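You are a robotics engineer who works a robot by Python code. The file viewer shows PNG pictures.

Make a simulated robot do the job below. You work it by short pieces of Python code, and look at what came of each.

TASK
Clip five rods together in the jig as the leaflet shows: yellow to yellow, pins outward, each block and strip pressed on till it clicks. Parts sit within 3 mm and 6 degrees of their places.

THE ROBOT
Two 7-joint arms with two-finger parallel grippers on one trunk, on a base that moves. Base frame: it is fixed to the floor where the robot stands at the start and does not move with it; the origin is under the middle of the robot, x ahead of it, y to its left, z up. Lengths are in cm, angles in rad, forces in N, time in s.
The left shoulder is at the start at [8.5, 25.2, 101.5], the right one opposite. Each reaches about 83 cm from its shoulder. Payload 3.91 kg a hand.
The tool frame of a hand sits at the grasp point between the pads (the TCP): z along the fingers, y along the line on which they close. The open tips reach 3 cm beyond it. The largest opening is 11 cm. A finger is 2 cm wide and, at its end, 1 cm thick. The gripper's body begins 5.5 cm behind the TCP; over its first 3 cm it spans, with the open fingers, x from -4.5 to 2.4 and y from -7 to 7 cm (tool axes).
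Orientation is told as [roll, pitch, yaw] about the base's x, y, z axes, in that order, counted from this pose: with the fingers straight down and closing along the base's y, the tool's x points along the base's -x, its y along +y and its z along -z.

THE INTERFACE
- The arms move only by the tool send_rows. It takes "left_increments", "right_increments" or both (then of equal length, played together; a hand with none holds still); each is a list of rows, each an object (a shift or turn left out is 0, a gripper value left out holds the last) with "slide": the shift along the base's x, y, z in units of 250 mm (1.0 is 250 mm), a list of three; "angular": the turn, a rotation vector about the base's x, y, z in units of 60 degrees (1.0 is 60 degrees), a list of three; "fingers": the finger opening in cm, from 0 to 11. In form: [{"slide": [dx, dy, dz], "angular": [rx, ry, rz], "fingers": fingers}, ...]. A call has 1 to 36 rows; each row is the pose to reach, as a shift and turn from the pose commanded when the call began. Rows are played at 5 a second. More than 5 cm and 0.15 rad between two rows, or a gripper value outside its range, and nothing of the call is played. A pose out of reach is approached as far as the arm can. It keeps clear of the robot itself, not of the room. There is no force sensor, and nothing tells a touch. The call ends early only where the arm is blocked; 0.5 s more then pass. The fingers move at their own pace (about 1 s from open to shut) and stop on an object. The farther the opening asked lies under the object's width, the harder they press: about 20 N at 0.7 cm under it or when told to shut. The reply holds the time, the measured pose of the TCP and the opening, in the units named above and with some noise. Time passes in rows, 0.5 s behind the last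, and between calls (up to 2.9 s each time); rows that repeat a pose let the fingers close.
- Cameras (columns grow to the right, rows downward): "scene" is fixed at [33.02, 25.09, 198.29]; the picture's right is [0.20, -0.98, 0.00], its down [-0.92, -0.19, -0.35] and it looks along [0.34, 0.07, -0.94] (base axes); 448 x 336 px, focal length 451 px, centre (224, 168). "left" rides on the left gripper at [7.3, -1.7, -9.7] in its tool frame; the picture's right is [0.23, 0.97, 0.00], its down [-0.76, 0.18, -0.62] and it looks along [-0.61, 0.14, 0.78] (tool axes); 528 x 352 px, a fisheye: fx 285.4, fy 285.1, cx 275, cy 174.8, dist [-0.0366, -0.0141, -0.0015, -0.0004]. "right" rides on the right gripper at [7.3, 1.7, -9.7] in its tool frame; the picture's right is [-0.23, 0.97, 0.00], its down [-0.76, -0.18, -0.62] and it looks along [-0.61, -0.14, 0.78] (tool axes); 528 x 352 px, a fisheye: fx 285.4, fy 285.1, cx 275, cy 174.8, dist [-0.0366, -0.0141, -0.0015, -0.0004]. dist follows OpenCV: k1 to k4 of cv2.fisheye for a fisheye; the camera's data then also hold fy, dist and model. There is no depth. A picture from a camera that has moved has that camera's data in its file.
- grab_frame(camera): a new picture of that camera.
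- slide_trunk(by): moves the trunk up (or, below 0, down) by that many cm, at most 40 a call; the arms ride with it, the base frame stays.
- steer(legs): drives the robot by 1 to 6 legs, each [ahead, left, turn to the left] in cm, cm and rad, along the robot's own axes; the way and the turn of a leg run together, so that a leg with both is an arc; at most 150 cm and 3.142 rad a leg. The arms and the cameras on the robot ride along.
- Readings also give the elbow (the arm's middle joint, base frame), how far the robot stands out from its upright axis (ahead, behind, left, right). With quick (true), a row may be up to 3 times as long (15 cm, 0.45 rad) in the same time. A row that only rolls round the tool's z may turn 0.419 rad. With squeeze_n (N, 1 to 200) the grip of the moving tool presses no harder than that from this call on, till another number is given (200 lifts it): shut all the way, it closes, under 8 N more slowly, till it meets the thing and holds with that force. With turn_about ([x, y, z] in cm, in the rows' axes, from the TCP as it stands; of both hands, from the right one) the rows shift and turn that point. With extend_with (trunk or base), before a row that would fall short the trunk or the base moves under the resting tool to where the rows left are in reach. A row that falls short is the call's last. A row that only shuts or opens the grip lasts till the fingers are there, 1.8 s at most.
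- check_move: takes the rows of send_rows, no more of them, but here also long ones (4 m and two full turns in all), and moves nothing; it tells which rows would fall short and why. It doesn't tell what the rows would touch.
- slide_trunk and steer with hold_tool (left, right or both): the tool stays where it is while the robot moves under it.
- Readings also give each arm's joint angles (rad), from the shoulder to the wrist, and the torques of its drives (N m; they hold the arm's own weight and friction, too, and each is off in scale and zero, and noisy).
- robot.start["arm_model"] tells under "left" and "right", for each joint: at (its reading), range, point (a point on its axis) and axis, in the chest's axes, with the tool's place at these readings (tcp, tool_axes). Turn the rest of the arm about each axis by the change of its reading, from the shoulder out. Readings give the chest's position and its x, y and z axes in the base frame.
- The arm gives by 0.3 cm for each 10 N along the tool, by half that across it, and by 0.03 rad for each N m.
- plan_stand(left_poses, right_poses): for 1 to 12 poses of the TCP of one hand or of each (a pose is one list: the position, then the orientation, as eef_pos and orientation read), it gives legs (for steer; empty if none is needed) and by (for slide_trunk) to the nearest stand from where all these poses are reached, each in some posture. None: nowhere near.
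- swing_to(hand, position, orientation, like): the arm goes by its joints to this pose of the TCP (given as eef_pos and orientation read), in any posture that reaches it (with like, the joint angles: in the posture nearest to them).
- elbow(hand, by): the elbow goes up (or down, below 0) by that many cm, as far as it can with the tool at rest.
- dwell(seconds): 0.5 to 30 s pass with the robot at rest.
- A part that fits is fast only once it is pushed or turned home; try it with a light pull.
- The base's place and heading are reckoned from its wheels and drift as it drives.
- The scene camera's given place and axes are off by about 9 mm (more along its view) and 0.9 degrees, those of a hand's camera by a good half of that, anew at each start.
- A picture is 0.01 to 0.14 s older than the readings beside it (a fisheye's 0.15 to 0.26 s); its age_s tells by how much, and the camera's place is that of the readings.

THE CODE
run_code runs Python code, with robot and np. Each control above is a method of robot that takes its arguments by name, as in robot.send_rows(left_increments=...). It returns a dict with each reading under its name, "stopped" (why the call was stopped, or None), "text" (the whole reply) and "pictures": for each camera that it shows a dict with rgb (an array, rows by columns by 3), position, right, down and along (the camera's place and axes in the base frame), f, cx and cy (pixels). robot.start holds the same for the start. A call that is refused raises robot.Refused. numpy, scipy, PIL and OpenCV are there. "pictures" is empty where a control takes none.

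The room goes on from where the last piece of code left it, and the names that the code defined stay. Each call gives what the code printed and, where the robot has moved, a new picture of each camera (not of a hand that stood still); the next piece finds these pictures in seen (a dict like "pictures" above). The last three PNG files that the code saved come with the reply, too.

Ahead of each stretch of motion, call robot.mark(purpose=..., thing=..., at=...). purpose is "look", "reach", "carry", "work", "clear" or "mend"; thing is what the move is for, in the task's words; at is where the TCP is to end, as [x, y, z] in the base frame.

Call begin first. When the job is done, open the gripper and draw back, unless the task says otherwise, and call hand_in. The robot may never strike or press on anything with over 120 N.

Request:
begin()

```text
The code runs in /workdir/runs/start0.
time_s: 0.0
left_eef_pos: [38.04, 40.9, 108.78]
left_orientation: [0.001, 0.0, 0.002]
left_finger_gap: 10.98
left_joint angles: [0.543, 2.037, 0.576, 1.883, 2.19, -1.847, 0.557]
left_joint torques: [5.89, 13.35, 8.04, -3.87, 0.12, 0.06, 0.01]
left_elbow: [11.98, 54.06, 117.63]
right_eef_pos: [43.09, 3.15, 106.88]
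right_orientation: [0.0, 0.0, -0.001]
right_finger_gap: 11.02
right_joint angles: [2.466, 0.056, -1.15, 1.501, 1.854, -2.011, 1.571]
right_joint torques: [17.64, 1.23, 6.45, -2.32, -0.07, -0.09, 0.08]
right_elbow: [40.13, -24.29, 112.19]
trunk travel left (down, up): [-27.5, 23.9]
robot x, y, heading: [0.07, -0.1, 0.002]
stands out: [49.0, 31.9, 62.1, 32.0]
chest position: [6.9, 0.04, 102.73]
chest axes: [[0.82, 0.0, -0.5723], [0.0, 1.0, 0.0], [0.5723, 0.0, 0.82]]
at 0 s; pictures: scene, right, left
```

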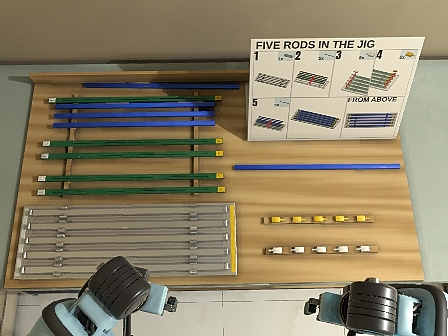

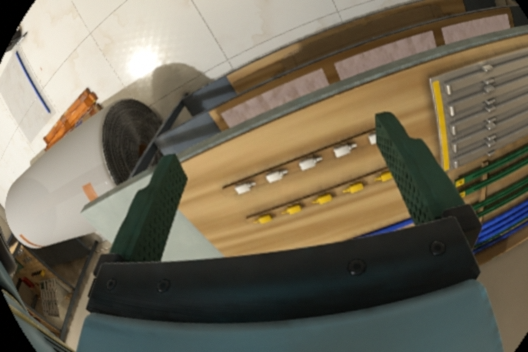

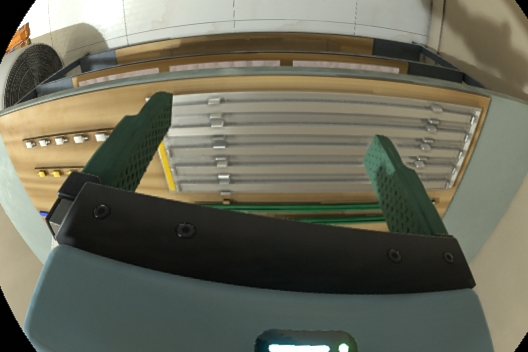

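```python
from PIL import Image
import numpy as np, cv2
print(robot.start.keys())
print(robot.start['text'])
P=robot.start['pictures']
for k,v in P.items():
    print(k,{a:(b if a!='rgb' else b.shape) for a,b in v.items()})
im=P['scene']['rgb']
Image.fromarray(im).resize((448*4,336*4),Image.LANCZOS).save('scene4.png')
Image.fromarray(im[30:150,240:430]).resize((190*8,120*8),Image.LANCZOS).save('leaf.png')
print(robot.start['arm_model'])
```

```text
dict_keys(['stopped', 'text', 'time_s', 'left_eef_pos', 'left_orientation', 'left_finger_gap', 'left_joint angles', 'left_joint torques', 'left_elbow', 'right_eef_pos', 'right_orientation', 'right_finger_gap', 'right_joint angles', 'right_joint torques', 'right_elbow', 'trunk travel left (down, up)', 'robot x, y, heading', 'stands out', 'chest position', 'chest axes', 'pictures', 'arm_model'])
time_s: 0.0
left_eef_pos: [38.04, 40.9, 108.78]
left_orientation: [0.001, 0.0, 0.002]
left_finger_gap: 10.98
left_joint angles: [0.543, 2.037, 0.576, 1.883, 2.19, -1.847, 0.557]
left_joint torques: [5.89, 13.35, 8.04, -3.87, 0.12, 0.06, 0.01]
left_elbow: [11.98, 54.06, 117.63]
right_eef_pos: [43.09, 3.15, 106.88]
right_orientation: [0.0, 0.0, -0.001]
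right_finger_gap: 11.02
right_joint angles: [2.466, 0.056, -1.15, 1.501, 1.854, -2.011, 1.571]
right_joint torques: [17.64, 1.23, 6.45, -2.32, -0.07, -0.09, 0.08]
right_elbow: [40.13, -24.29, 112.19]
trunk travel left (down, up): [-27.5, 23.9]
robot x, y, heading: [0.07, -0.1, 0.002]
stands out: [49.0, 31.9, 62.1, 32.0]
chest position: [6.9, 0.04, 102.73]
chest axes: [[0.82, 0.0, -0.5723], [0.0, 1.0, 0.0], [0.5723, 0.0, 0.82]]
scene {'position': array([ 33.02,  25.09, 198.29]), 'right': array([ 0.2002, -0.9798,  0.    ]), 'down': array([-0.9188, -0.1877, -0.3473]), 'along': array([ 0.3403,  0.0695, -0.9378]), 'f': 451.0, 'cx': 224.0, 'cy': 168.0, 'age_s': 0.094, 'rgb': (336, 448, 3)}
right {'position': array([ 35.81,   4.8 , 116.62]), 'right': array([ 2.268e-01,  9.740e-01, -3.000e-04]), 'down': array([ 0.7621, -0.1772,  0.6227]), 'along': array([ 0.6064, -0.1414, -0.7824]), 'f': 285.4, 'cx': 275.0, 'cy': 174.8, 'fy': 285.1, 'dist': array([-0.0366, -0.0141, -0.0015, -0.0004]), 'model': 'fisheye', 'age_s': 0.228, 'rgb': (352, 528, 3)}
left {'position': array([ 30.8 ,  39.22, 118.56]), 'right': array([-2.282e-01,  9.736e-01,  7.000e-04]), 'down': array([0.7616, 0.1782, 0.623 ]), 'along': array([ 0.6064,  0.1426, -0.7823]), 'f': 285.4, 'cx': 275.0, 'cy': 174.8, 'fy': 285.1, 'dist': array([-0.0366, -0.0141, -0.0015, -0.0004]), 'model': 'fisheye', 'age_s': 0.186, 'rgb': (352, 528, 3)}
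{'left': {'at': [0.5428, 2.03628, 0.57648, 1.88321, 2.18969, -1.84603, 0.55659], 'range': [[-1.15192, 2.96706], [-0.40143, 2.56563], [-2.56563, 2.56563], [0.03491, 2.51327], [-2.86234, 2.86234], [-2.00713, 2.00713], [-3.00197, 3.00197]], 'point': [[2.0, 18.2, 0.0], [2.0, 25.2, 0.0], [-0.32, 34.12, 3.84], [-4.32, 54.2, 15.34], [0.51, 51.54, 24.01], [11.27, 40.94, 38.45], [14.42, 40.94, 33.94]], 'axis': [[0.0, -1.0, 0.0], [0.8562, 0.0, 0.5166], [0.2319, -0.8936, -0.3844], [0.8537, 0.3763, -0.3599], [-0.5149, 0.5075, -0.6909], [-0.4322, -0.8497, -0.302], [-0.5725, -0.0002, 0.8199]], 'slides': [False, False, False, False, False, False, False], 'tcp': [22.15, 40.94, 22.87], 'tool_axes': [[-0.8199, -0.0012, -0.5725], [-0.0011, 1.0, -0.0005], [0.5725, 0.0002, -0.8199]]}, 'right': {'at': [2.4658, 0.05498, -1.15035, 1.50046, 1.85319, -2.0101, 1.57062], 'range': [[-1.15192, 2.96706], [-0.40143, 2.56563], [-2.56563, 2.56563], [0.03491, 2.51327], [-2.86234, 2.86234], [-2.00713, 2.00713], [-3.00197, 3.00197]], 'point': [[2.0, -18.2, 0.0], [2.0, -25.2, 0.0], [8.24, -25.75, 7.78], [21.93, -24.3, 26.81], [21.47, -15.75, 32.5], [16.41, 3.16, 39.78], [19.56, 3.16, 35.27]], 'axis': [[0.0, -1.0, 0.0], [0.7802, 0.0, -0.6255], [0.6246, -0.055, 0.779], [-0.7263, -0.4075, 0.5536], [-0.2424, 0.9054, 0.3484], [0.8201, -0.0006, 0.5722], [0.5722, -0.0009, -0.8201]], 'slides': [False, False, False, False, False, False, False], 'tcp': [27.28, 3.15, 24.2], 'tool_axes': [[-0.8201, 0.0004, -0.5722], [0.0008, 1.0, -0.0005], [0.5722, -0.0009, -0.8201]]}}
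at 0 s; pictures: scene4.png, leaf.png
```

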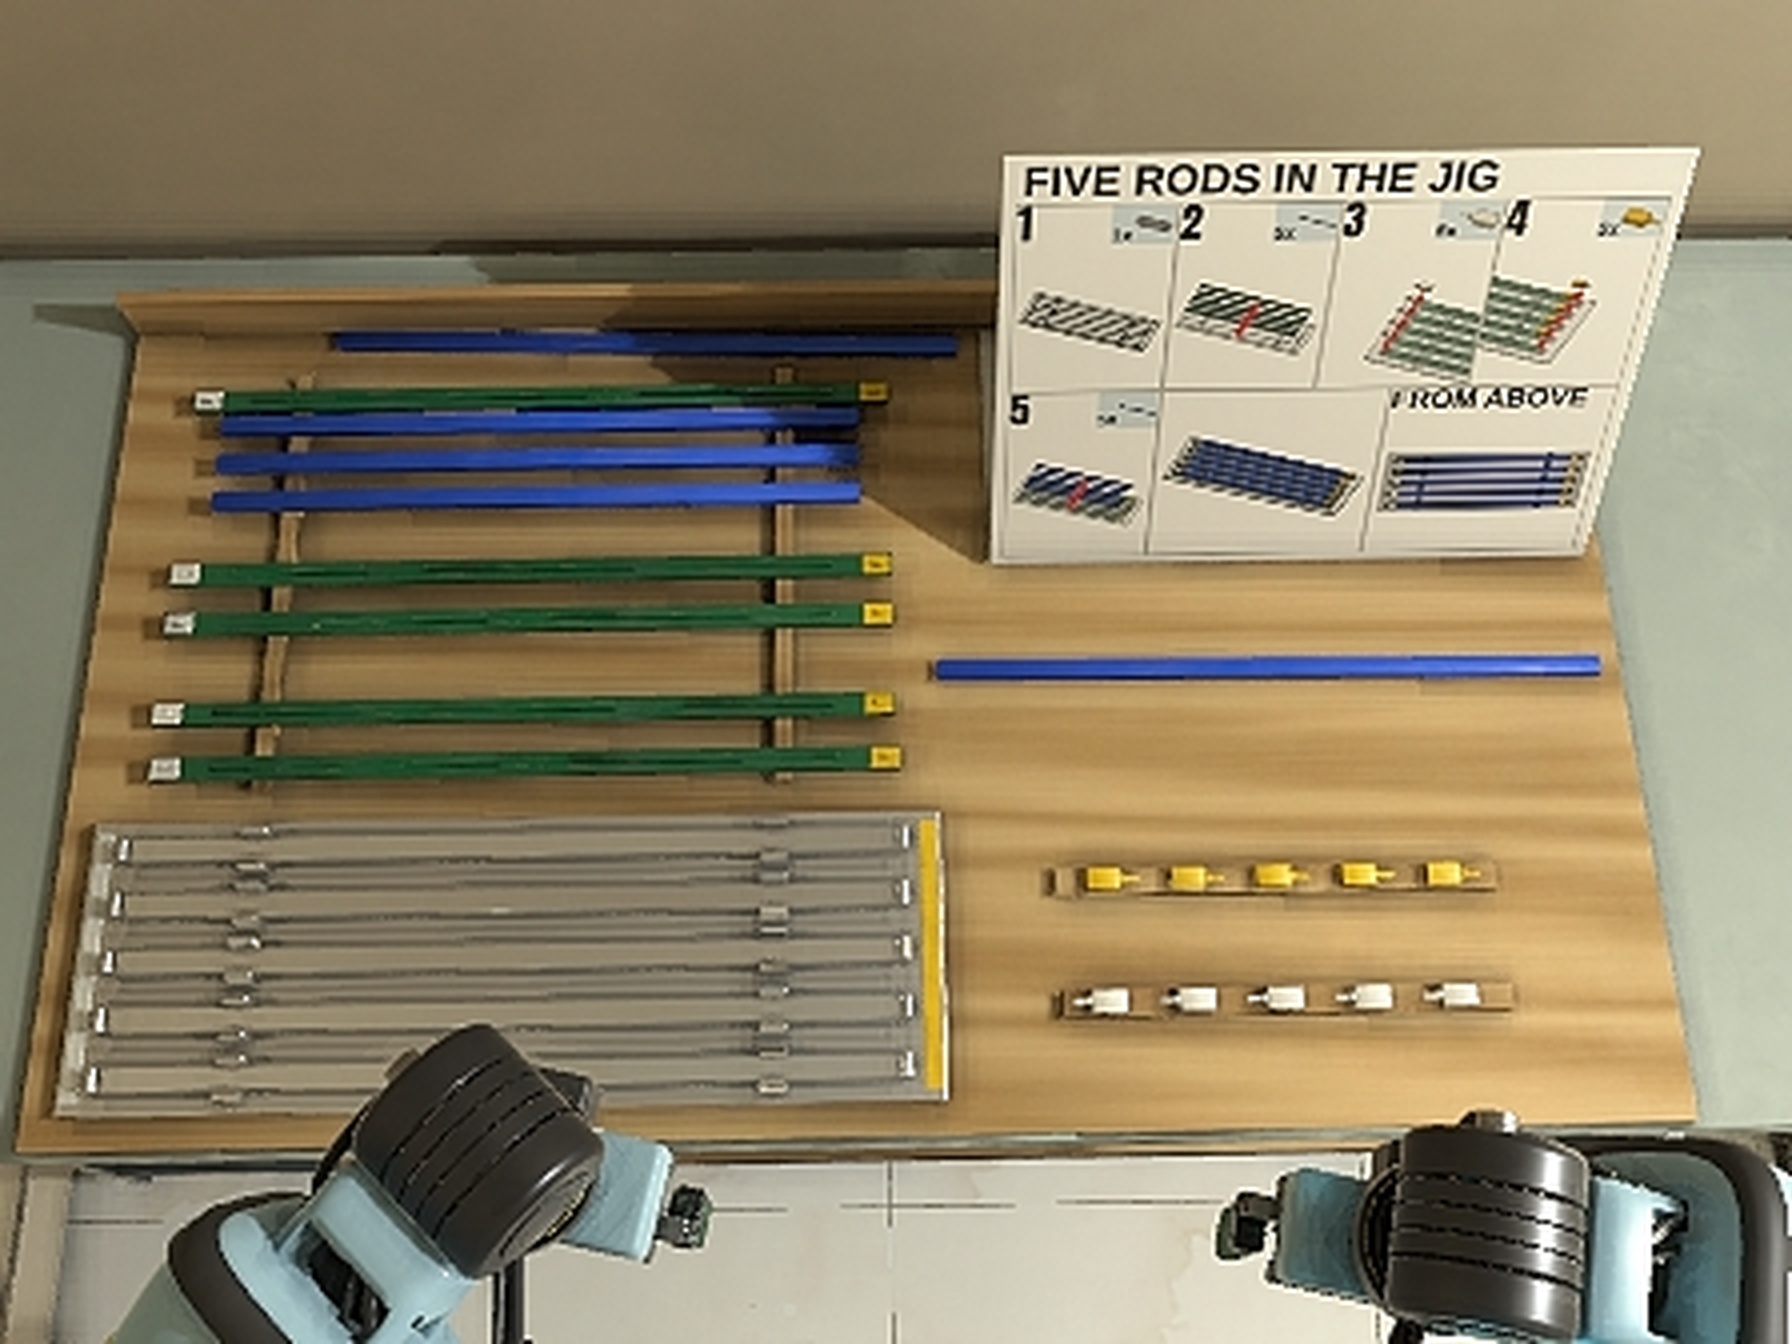

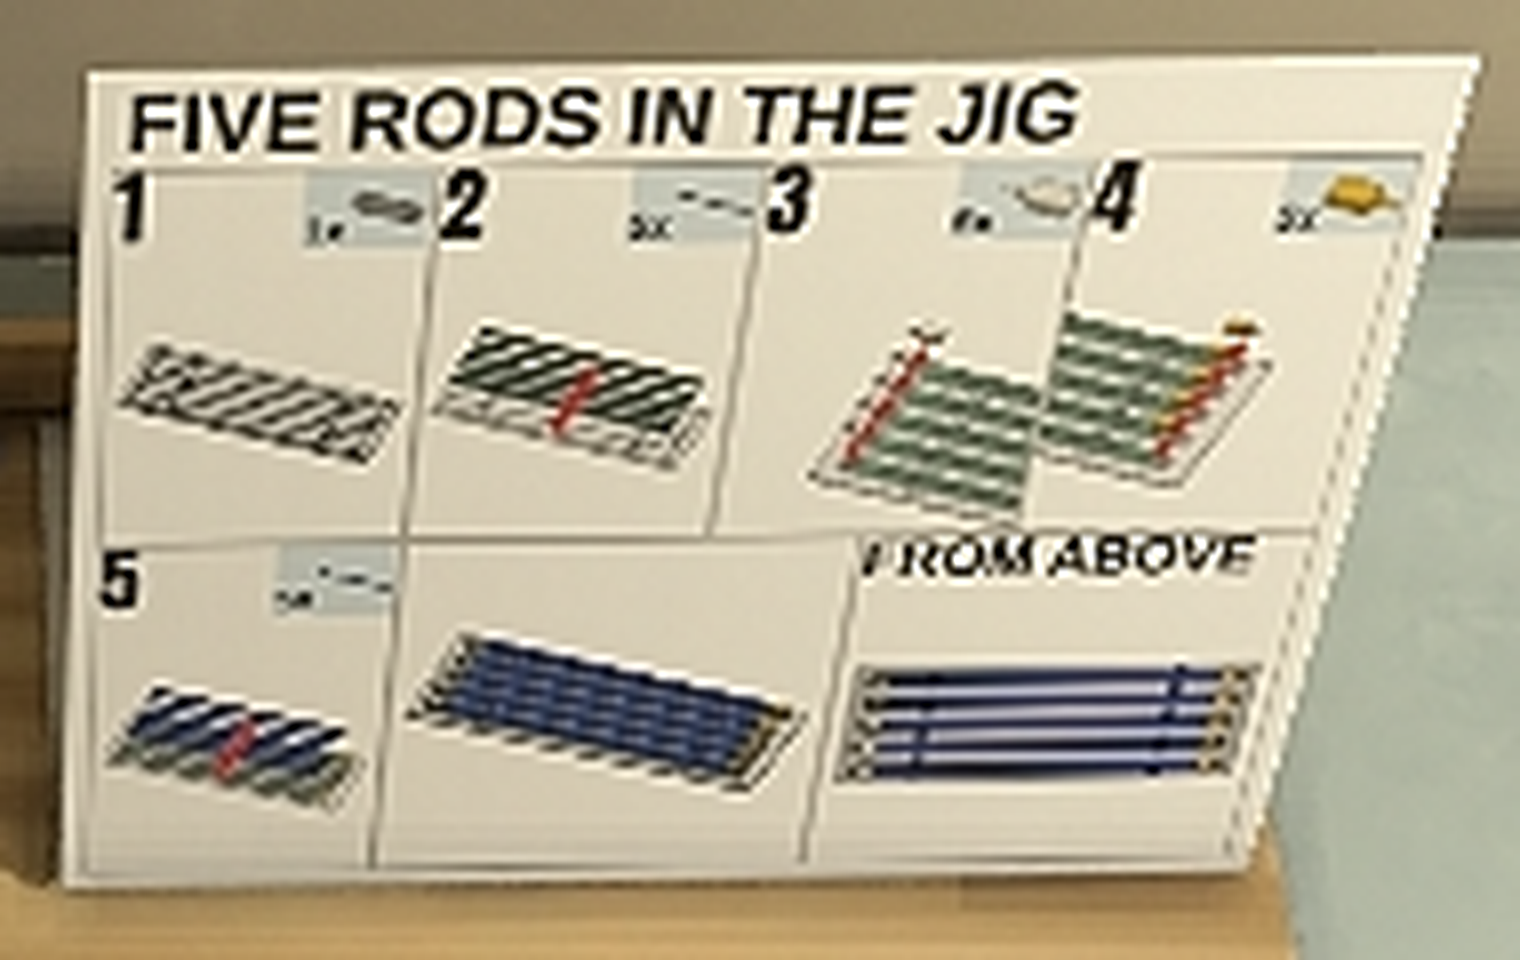

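```python
def avg(cam,n=8):
    fr=[]
    for i in range(n):
        r=robot.grab_frame(camera=cam)
        p=r['pictures'][cam]
        fr.append(p['rgb'].astype(np.float32))
    p=dict(p); p['rgb']=np.mean(fr,0); p['all']=fr
    return p,r
S0,r=avg('scene',8)
print(r['text'])
L0,r=avg('left',6)
R0,r=avg('right',6)
print(np.std(S0['all'],0).mean(), np.std(L0['all'],0).mean())
def save(p,name,box=None,s=3):
    im=p['rgb'] if isinstance(p,dict) else p
    im=np.clip(im,0,255).astype(np.uint8)
    if box: im=im[box[1]:box[3],box[0]:box[2]]
    im=cv2.resize(im,None,fx=s,fy=s,interpolation=cv2.INTER_CUBIC)
    Image.fromarray(im).save(name)
save(S0,'s.png',(0,60,250,290),6)
save(L0,'l.png',None,3)
save(R0,'r.png',None,3)
```

```text
taken
0.6862631 5.4714546
at 0 s; pictures: s.png, l.png, r.png
```

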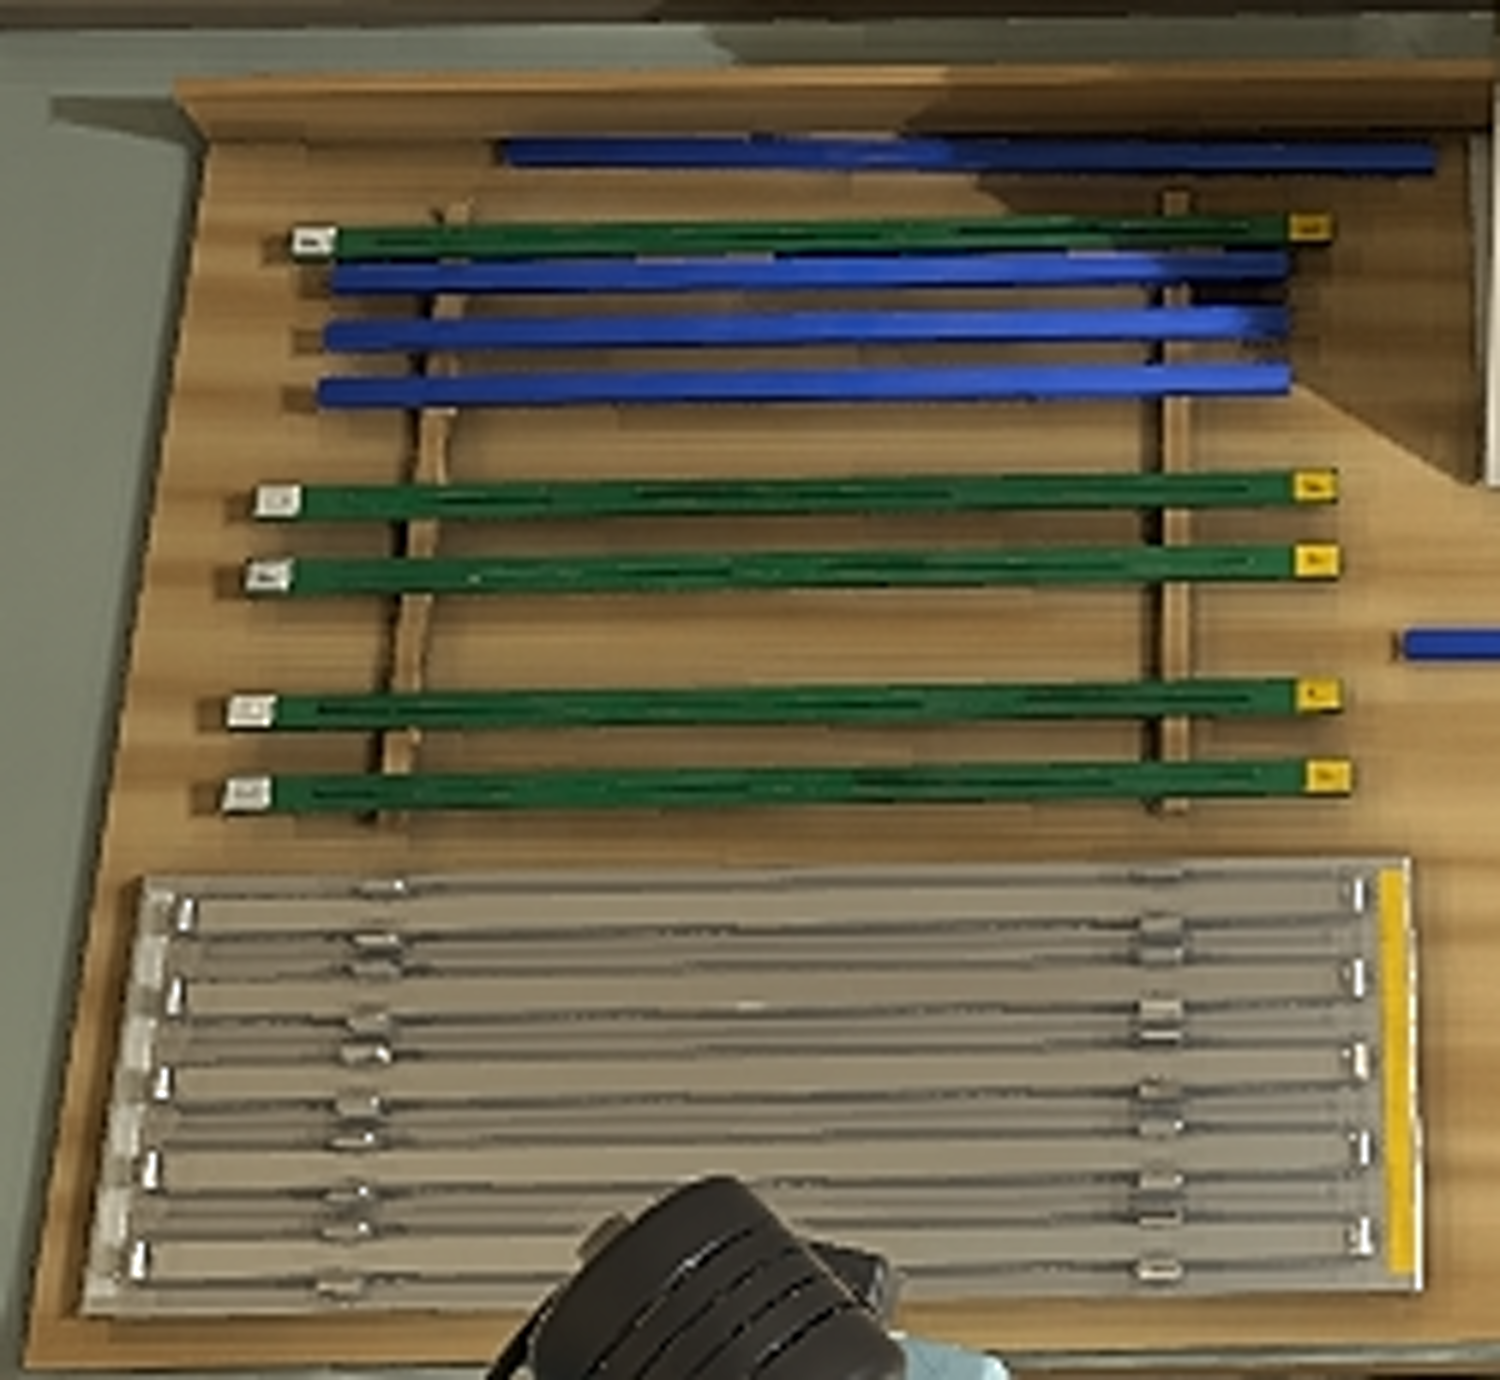

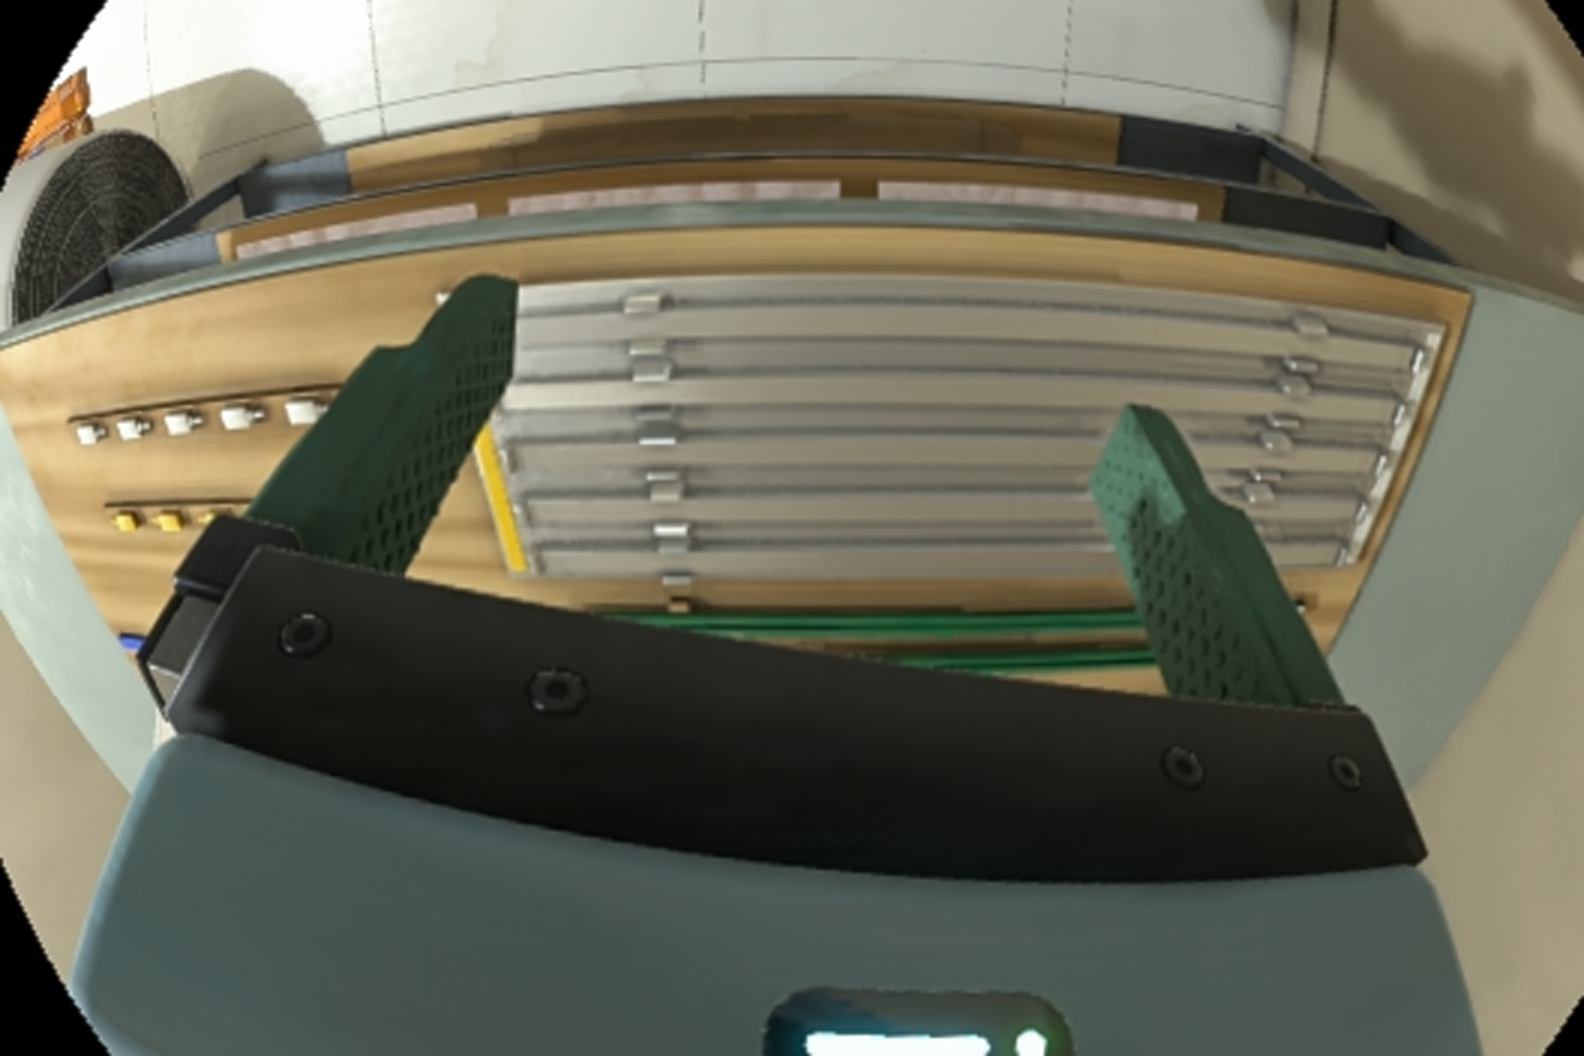

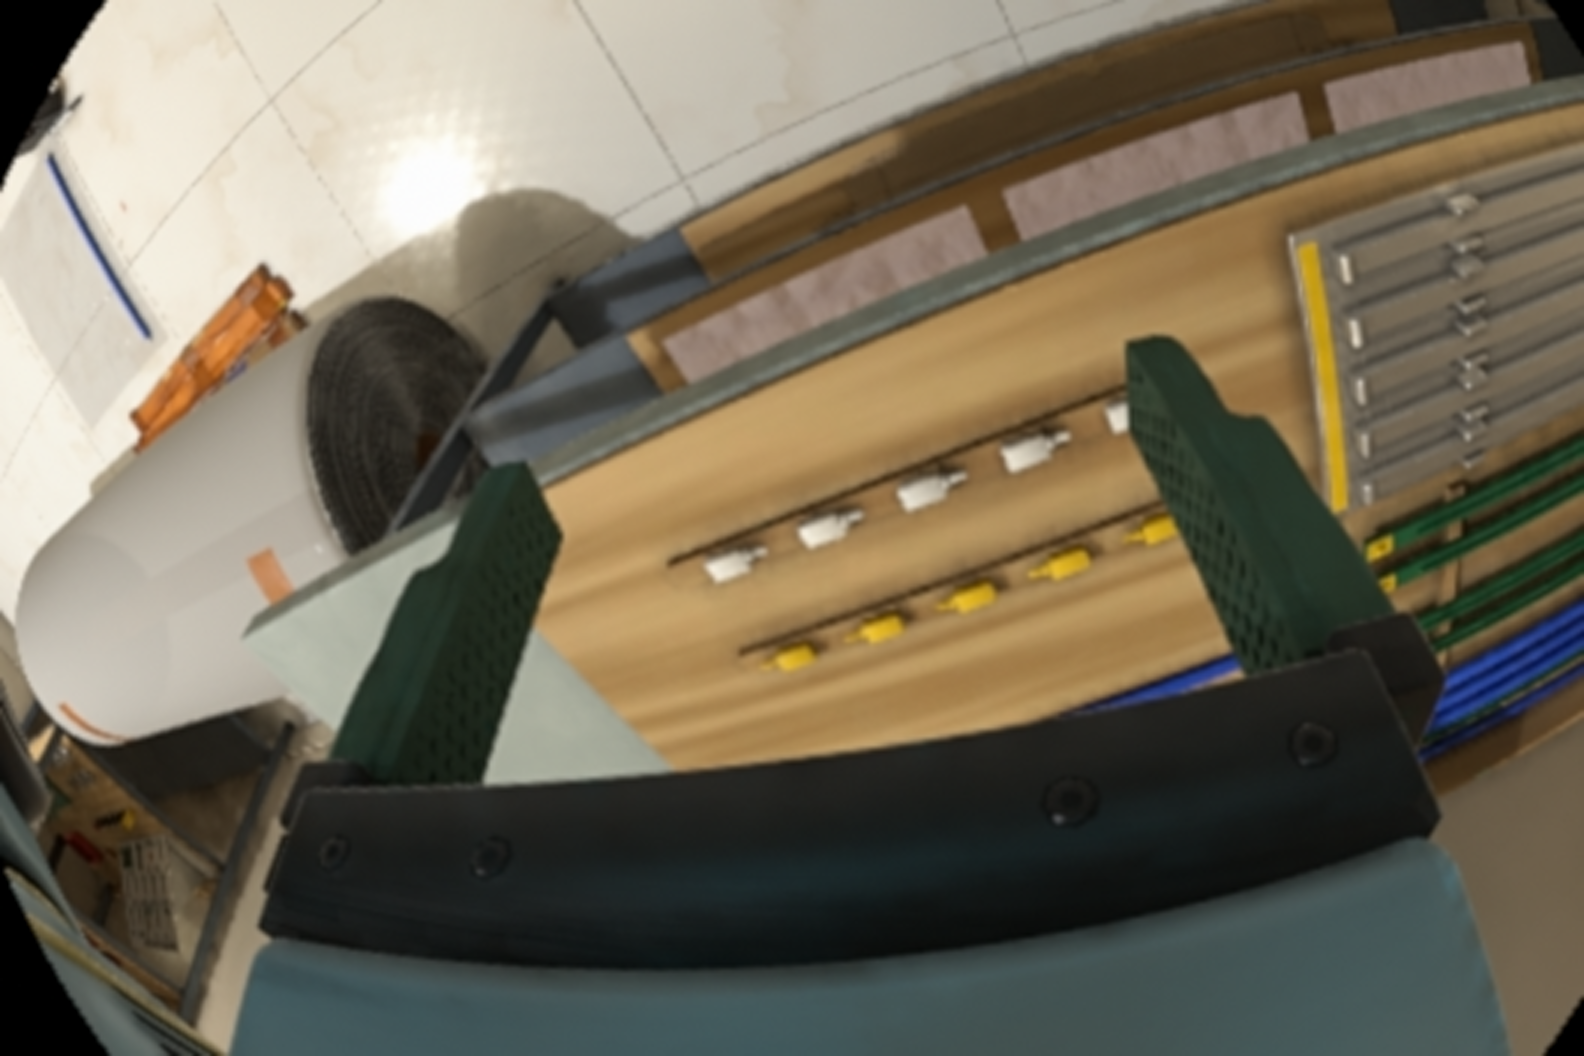

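```python
def Rcam(p): 
    R=np.stack([p['right'],p['down'],p['along']],1).astype(float)
    u,_,vt=np.linalg.svd(R); return u@vt
def ray(p,uv):
    uv=np.atleast_2d(np.array(uv,float))
    fy=p.get('fy',p['f'])
    x=(uv[:,0]-p['cx'])/p['f']; y=(uv[:,1]-p['cy'])/fy
    if p.get('model')=='fisheye':
        td=np.hypot(x,y); k=p['dist']; t=td.copy()
        for i in range(20):
            f=t*(1+k[0]*t**2+k[1]*t**4+k[2]*t**6+k[3]*t**8)-td
            df=1+3*k[0]*t**2+5*k[1]*t**4+7*k[2]*t**6+9*k[3]*t**8
            t-=f/df
        s=np.sin(t)/np.maximum(td,1e-9)
        d=np.stack([x*s,y*s,np.cos(t)],1)
    else:
        d=np.stack([x,y,np.ones_like(x)],1); d/=np.linalg.norm(d,axis=1,keepdims=True)
    return d@Rcam(p).T
def proj(p,X):
    X=np.array(X,float); sh=X.shape[:-1]
    c=(X.reshape(-1,3)-p['position'])@Rcam(p)
    fy=p.get('fy',p['f'])
    if p.get('model')=='fisheye':
        r=np.hypot(c[:,0],c[:,1]); t=np.arctan2(r,c[:,2]); k=p['dist']
        td=t*(1+k[0]*t**2+k[1]*t**4+k[2]*t**6+k[3]*t**8)
        td=np.where(t>1.45,10,td)
        s=td/np.maximum(r,1e-9); x=c[:,0]*s; y=c[:,1]*s
    else:
        x=c[:,0]/c[:,2]; y=c[:,1]/c[:,2]
    return np.stack([x*p['f']+p['cx'],y*fy+p['cy']],1).reshape(sh+(2,))
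def onz(p,uv,z):
    d=ray(p,uv); t=(z-p['position'][2])/d[:,2]
    return (p['position']+d*t[:,None]).squeeze()
def tri(obs):
    A=np.zeros((3,3));b=np.zeros(3)
    for p,uv in obs:
        d=ray(p,uv)[0]; M=np.eye(3)-np.outer(d,d); A+=M; b+=M@p['position']
    X=np.linalg.solve(A,b)
    return X,[np.round(proj(p,X)-np.array(uv),1) for p,uv in obs]
np.set_printoptions(precision=2,suppress=True,linewidth=150)
def u3(x,y): return ((x+.5)/3-.5,(y+.5)/3-.5)
def u4(x,y): return ((x+.5)/4-.5,(y+.5)/4-.5)
# white blocks (right to left in the scene)
sw=[(1458,993),(1372,996),(1283,997),(1196,999),(1108,1000)]
rw=[(728,567),(823,530),(922,491),(1027,452)]
lw=[(88,433),(130,427),(180,421),(236,415),(303,410)]
for i in range(4):
    print('w',i,tri([(S0,u4(*sw[i])),(R0,u3(*rw[i]))]),tri([(L0,u3(*lw[i])),(R0,u3(*rw[i]))]))
sy=[(1445,873),(1358,874),(1273,876),(1188,878),(1105,878)]
ry=[(797,657),(884,629),(975,598),(1068,563)]
for i in range(4):
    print('y',i,tri([(S0,u4(*sy[i])),(R0,u3(*ry[i]))]))
print('jig yellow far',tri([(S0,u4(927,821)),(R0,u3(1339,511)),(L0,u3(518,570))]))
print('jig yellow near',tri([(S0,u4(935,1088)),(R0,u3(1307,244))]))
```

```text
w 0 (array([59.52, -4.92, 87.73]), [array([1.4, 0.4]), array([ 2.4, -0.5])]) (array([63.33, -7.08, 82.29]), [array([-0.3,  2.4]), array([-0.7, -3.2])])
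w 1 (array([58.41, -0.05, 87.57]), [array([2.4, 0.2]), array([ 4.1, -1.6])]) (array([62.03, -1.6 , 82.25]), [array([-0.3,  2.6]), array([-0.8, -3.4])])
w 2 (array([57.66,  4.8 , 86.72]), [array([ 3.9, -0.4]), array([ 6.3, -3.7])]) (array([60.93,  3.73, 81.98]), [array([-0.3,  2.8]), array([-0.8, -3.5])])
w 3 (array([56.94,  9.8 , 85.84]), [array([ 4.6, -1.4]), array([ 7. , -5.7])]) (array([59.61,  9.19, 82.09]), [array([-0.4,  3.1]), array([-0.9, -3.8])])
y 0 (array([67.35, -3.76, 86.4 ]), [array([1.4, 0.2]), array([ 2.1, -0.6])])
y 1 (array([66.32,  1.31, 86.26]), [array([2.7, 0.1]), array([ 4. , -1.7])])
y 2 (array([65.38,  6.3 , 85.92]), [array([ 3.6, -0.4]), array([ 5.4, -3. ])])
y 3 (array([64.58, 11.37, 85.22]), [array([ 4.3, -1.1]), array([ 6. , -4.4])])
jig yellow far (array([66.3 , 28.71, 82.65]), [array([ 4.3, -3.4]), array([ 4.9, -7.8]), array([-0.7,  0.8])])
jig yellow near (array([49.62, 25.  , 82.32]), [array([ 4.1, -4.9]), array([ 3.9, -9.8])])
at 0 s; pictures: none, as the robot has not moved
```

```python
from PIL import ImageDraw
TH=0.2016
def T2B(u,v,z=0.):  # table axes: u away from robot, v to the left
    c,s=np.cos(TH),np.sin(TH)
    u=np.asarray(u,float);v=np.asarray(v,float)
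    return np.stack([c*u-s*v,s*u+c*v,z+0*u],-1)
def B2T(X):
    X=np.asarray(X,float);c,s=np.cos(TH),np.sin(TH)
    return np.stack([c*X[...,0]+s*X[...,1],-s*X[...,0]+c*X[...,1],X[...,2]],-1)
def ortho(p,z,ur,vr,res=15,grid=5,name=None,gain=1.0):
    us=np.arange(ur[1],ur[0],-1/res); vs=np.arange(vr[1],vr[0],-1/res)
    V,U=np.meshgrid(vs,us)
    uv=proj(p,T2B(U,V,z)).astype(np.float32)
    im=cv2.remap(np.clip(p['rgb']*gain,0,255).astype(np.float32),uv[...,0],uv[...,1],cv2.INTER_CUBIC)
    im=Image.fromarray(np.clip(im,0,255).astype(np.uint8))
    if grid:
        d=ImageDraw.Draw(im)
        for u in np.arange(np.ceil(ur[0]/grid)*grid,ur[1],grid):
            y=(ur[1]-u)*res; d.line([(0,y),(12,y)],fill=(255,0,0)); d.text((14,y-5),f'{u:g}',fill=(255,0,0))
            for v in np.arange(np.ceil(vr[0]/grid)*grid,vr[1],grid):
                x=(vr[1]-v)*res; d.line([(x-2,y),(x+2,y)],fill=(255,0,0)); d.line([(x,y-2),(x,y+2)],fill=(255,0,0))
        for v in np.arange(np.ceil(vr[0]/grid)*grid,vr[1],grid):
            x=(vr[1]-v)*res; d.line([(x,0),(x,12)],fill=(255,0,0)); d.text((x+2,12),f'{v:g}',fill=(255,0,0))
    if name: im.save(name)
    return im
ortho(S0,82,(45,115),(-35,70),15,name='s.png')
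ortho(L0,82,(45,115),(-35,70),15,name='l.png')
ortho(R0,82,(45,115),(-35,70),15,name='r.png')
```

```text
at 0 s; pictures: s.png, l.png, r.png
```

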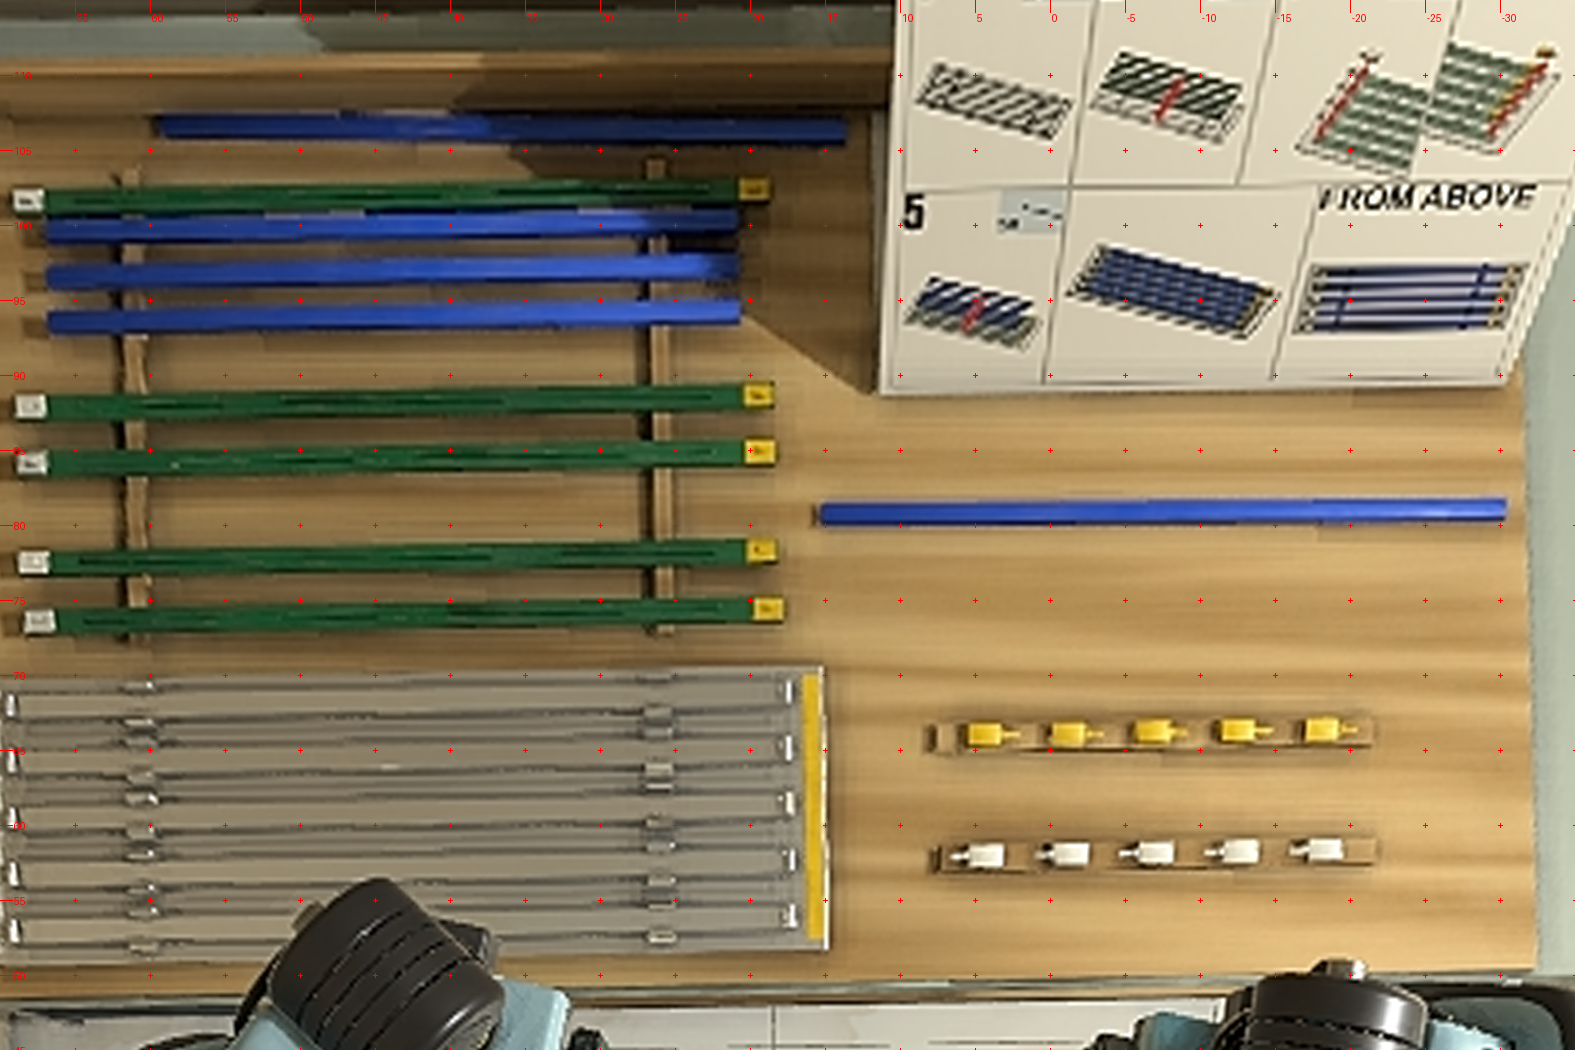

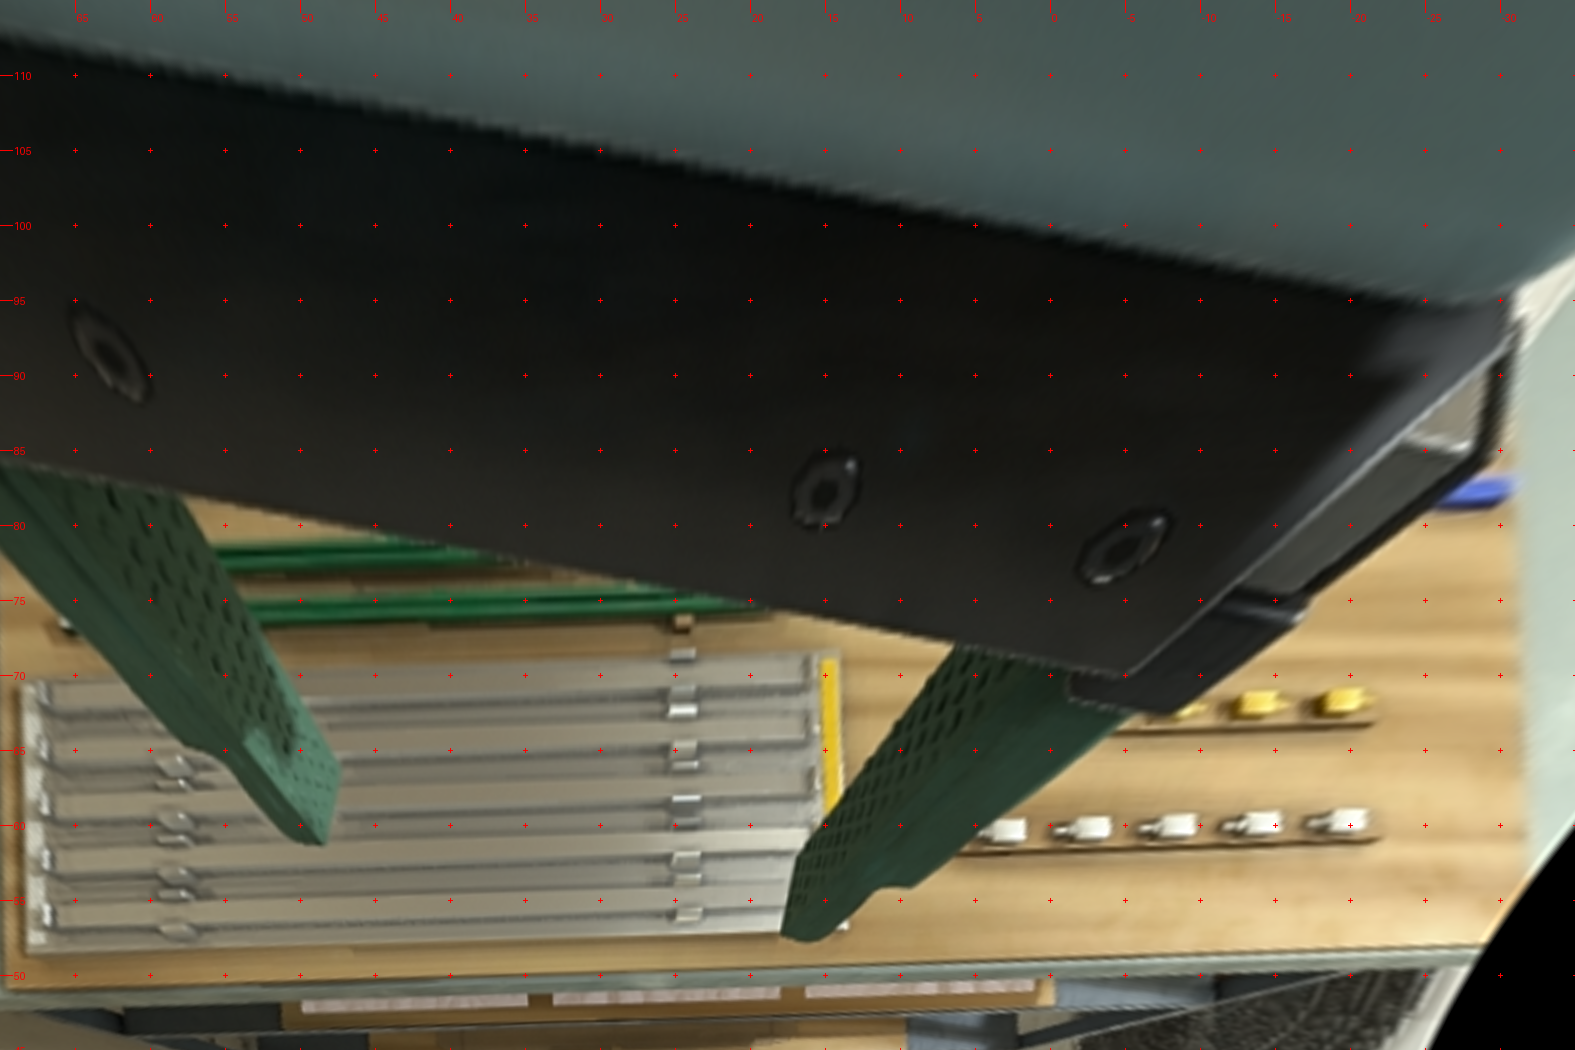

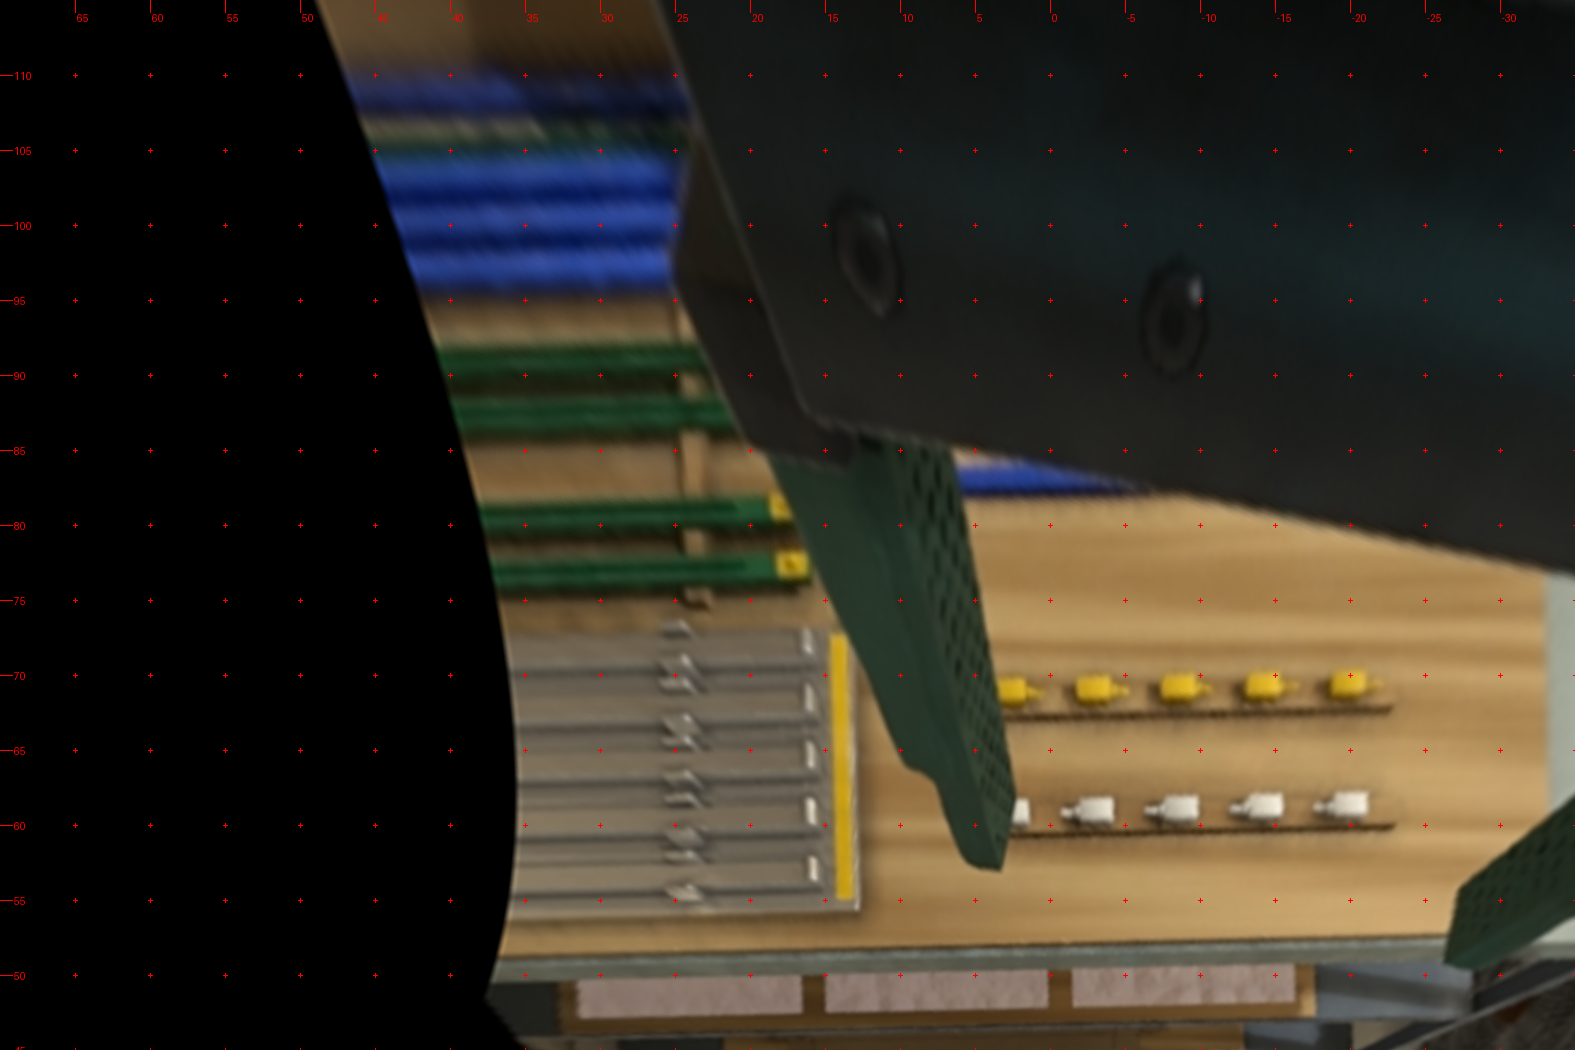

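```python
TH=0.22
def pose(u,v,z,yaw,roll=0,pitch=0):
    return [float(a) for a in T2B(u,v,z)]+[roll,pitch,float(yaw)]
for name,(u,v) in dict(rod1=(76,41),rod4=(91,41),strip1=(96,41),rod5=(105,41),far=(109,34),right=(82,-10),jig1=(56,40)).items():
    for yaw in (TH+np.pi/2,TH-np.pi/2):
        for h in ('left','right'):
            try:
                r=robot.plan_stand(**{h+'_poses':[pose(u,v,84,yaw)]})
                print(name,h,round(yaw,2),r['text'] if r else None)
            except Exception as e: print(name,h,e)
```

```text
rod1 left 1.79 legs: [[15.0, 7.5, 0.0]]
by: 0.0
rod1 right 1.79 legs: [[15.0, 52.5, 0.0]]
by: 0.0
rod1 left -1.35 legs: [[15.0, 7.5, 0.0]]
by: 0.0
rod1 right -1.35 legs: [[15.0, 52.5, 0.0]]
by: 0.0
rod4 left 1.79 legs: [[22.5, 22.5, 0.0]]
by: 0.0
rod4 right 1.79 legs: [[15.0, 52.5, 0.0], [0.0, 0.0, 0.524]]
by: 0.0
rod4 left -1.35 legs: [[22.5, 22.5, 0.0]]
by: 0.0
rod4 right -1.35 legs: [[15.0, 52.5, 0.0], [0.0, 0.0, 0.524]]
by: 0.0
strip1 left 1.79 legs: [[22.5, 22.5, 0.0], [0.0, 0.0, -0.262]]
by: 0.0
strip1 right 1.79 legs: [[15.0, 37.5, 0.0], [0.0, 0.0, 1.047]]
by: -10.0
strip1 left -1.35 legs: [[22.5, 22.5, 0.0], [0.0, 0.0, -0.262]]
by: 0.0
strip1 right -1.35 legs: [[15.0, 37.5, 0.0], [0.0, 0.0, 1.047]]
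by: -10.0
rod5 left 1.79 legs: [[22.5, 22.5, 0.0], [0.0, 0.0, -0.524]]
by: 0.0
rod5 right 1.79 legs: [[15.0, 52.5, 0.0], [0.0, 0.0, 1.047]]
by: 0.0
rod5 left -1.35 legs: [[22.5, 22.5, 0.0], [0.0, 0.0, -0.524]]
by: 0.0
rod5 right -1.35 legs: [[15.0, 52.5, 0.0], [0.0, 0.0, 1.047]]
by: 0.0
far left 1.79 legs: [[22.5, 22.5, 0.0], [0.0, 0.0, -0.524]]
by: 0.0
far right 1.79 legs: [[22.5, 22.5, 0.0], [0.0, 0.0, 1.571]]
by: 0.0
far left -1.35 legs: [[22.5, 22.5, 0.0], [0.0, 0.0, -0.524]]
by: 0.0
far right -1.35 legs: [[22.5, 22.5, 0.0], [0.0, 0.0, 1.571]]
by: 0.0
right left 1.79 legs: [[22.5, -15.0, 0.0]]
by: 0.0
right right 1.79 legs: [[22.5, 7.5, 0.0], [0.0, 0.0, 0.262]]
by: 0.0
right left -1.35 legs: [[22.5, -15.0, 0.0]]
by: 0.0
right right -1.35 legs: [[22.5, 7.5, 0.0], [0.0, 0.0, 0.262]]
by: 0.0
jig1 left 1.79 legs: []
by: 0.0
jig1 right 1.79 legs: [[7.5, 37.5, 0.0]]
by: 0.0
jig1 left -1.35 legs: []
by: 0.0
jig1 right -1.35 legs: [[7.5, 37.5, 0.0]]
by: 0.0
at 0 s; pictures: scene
```

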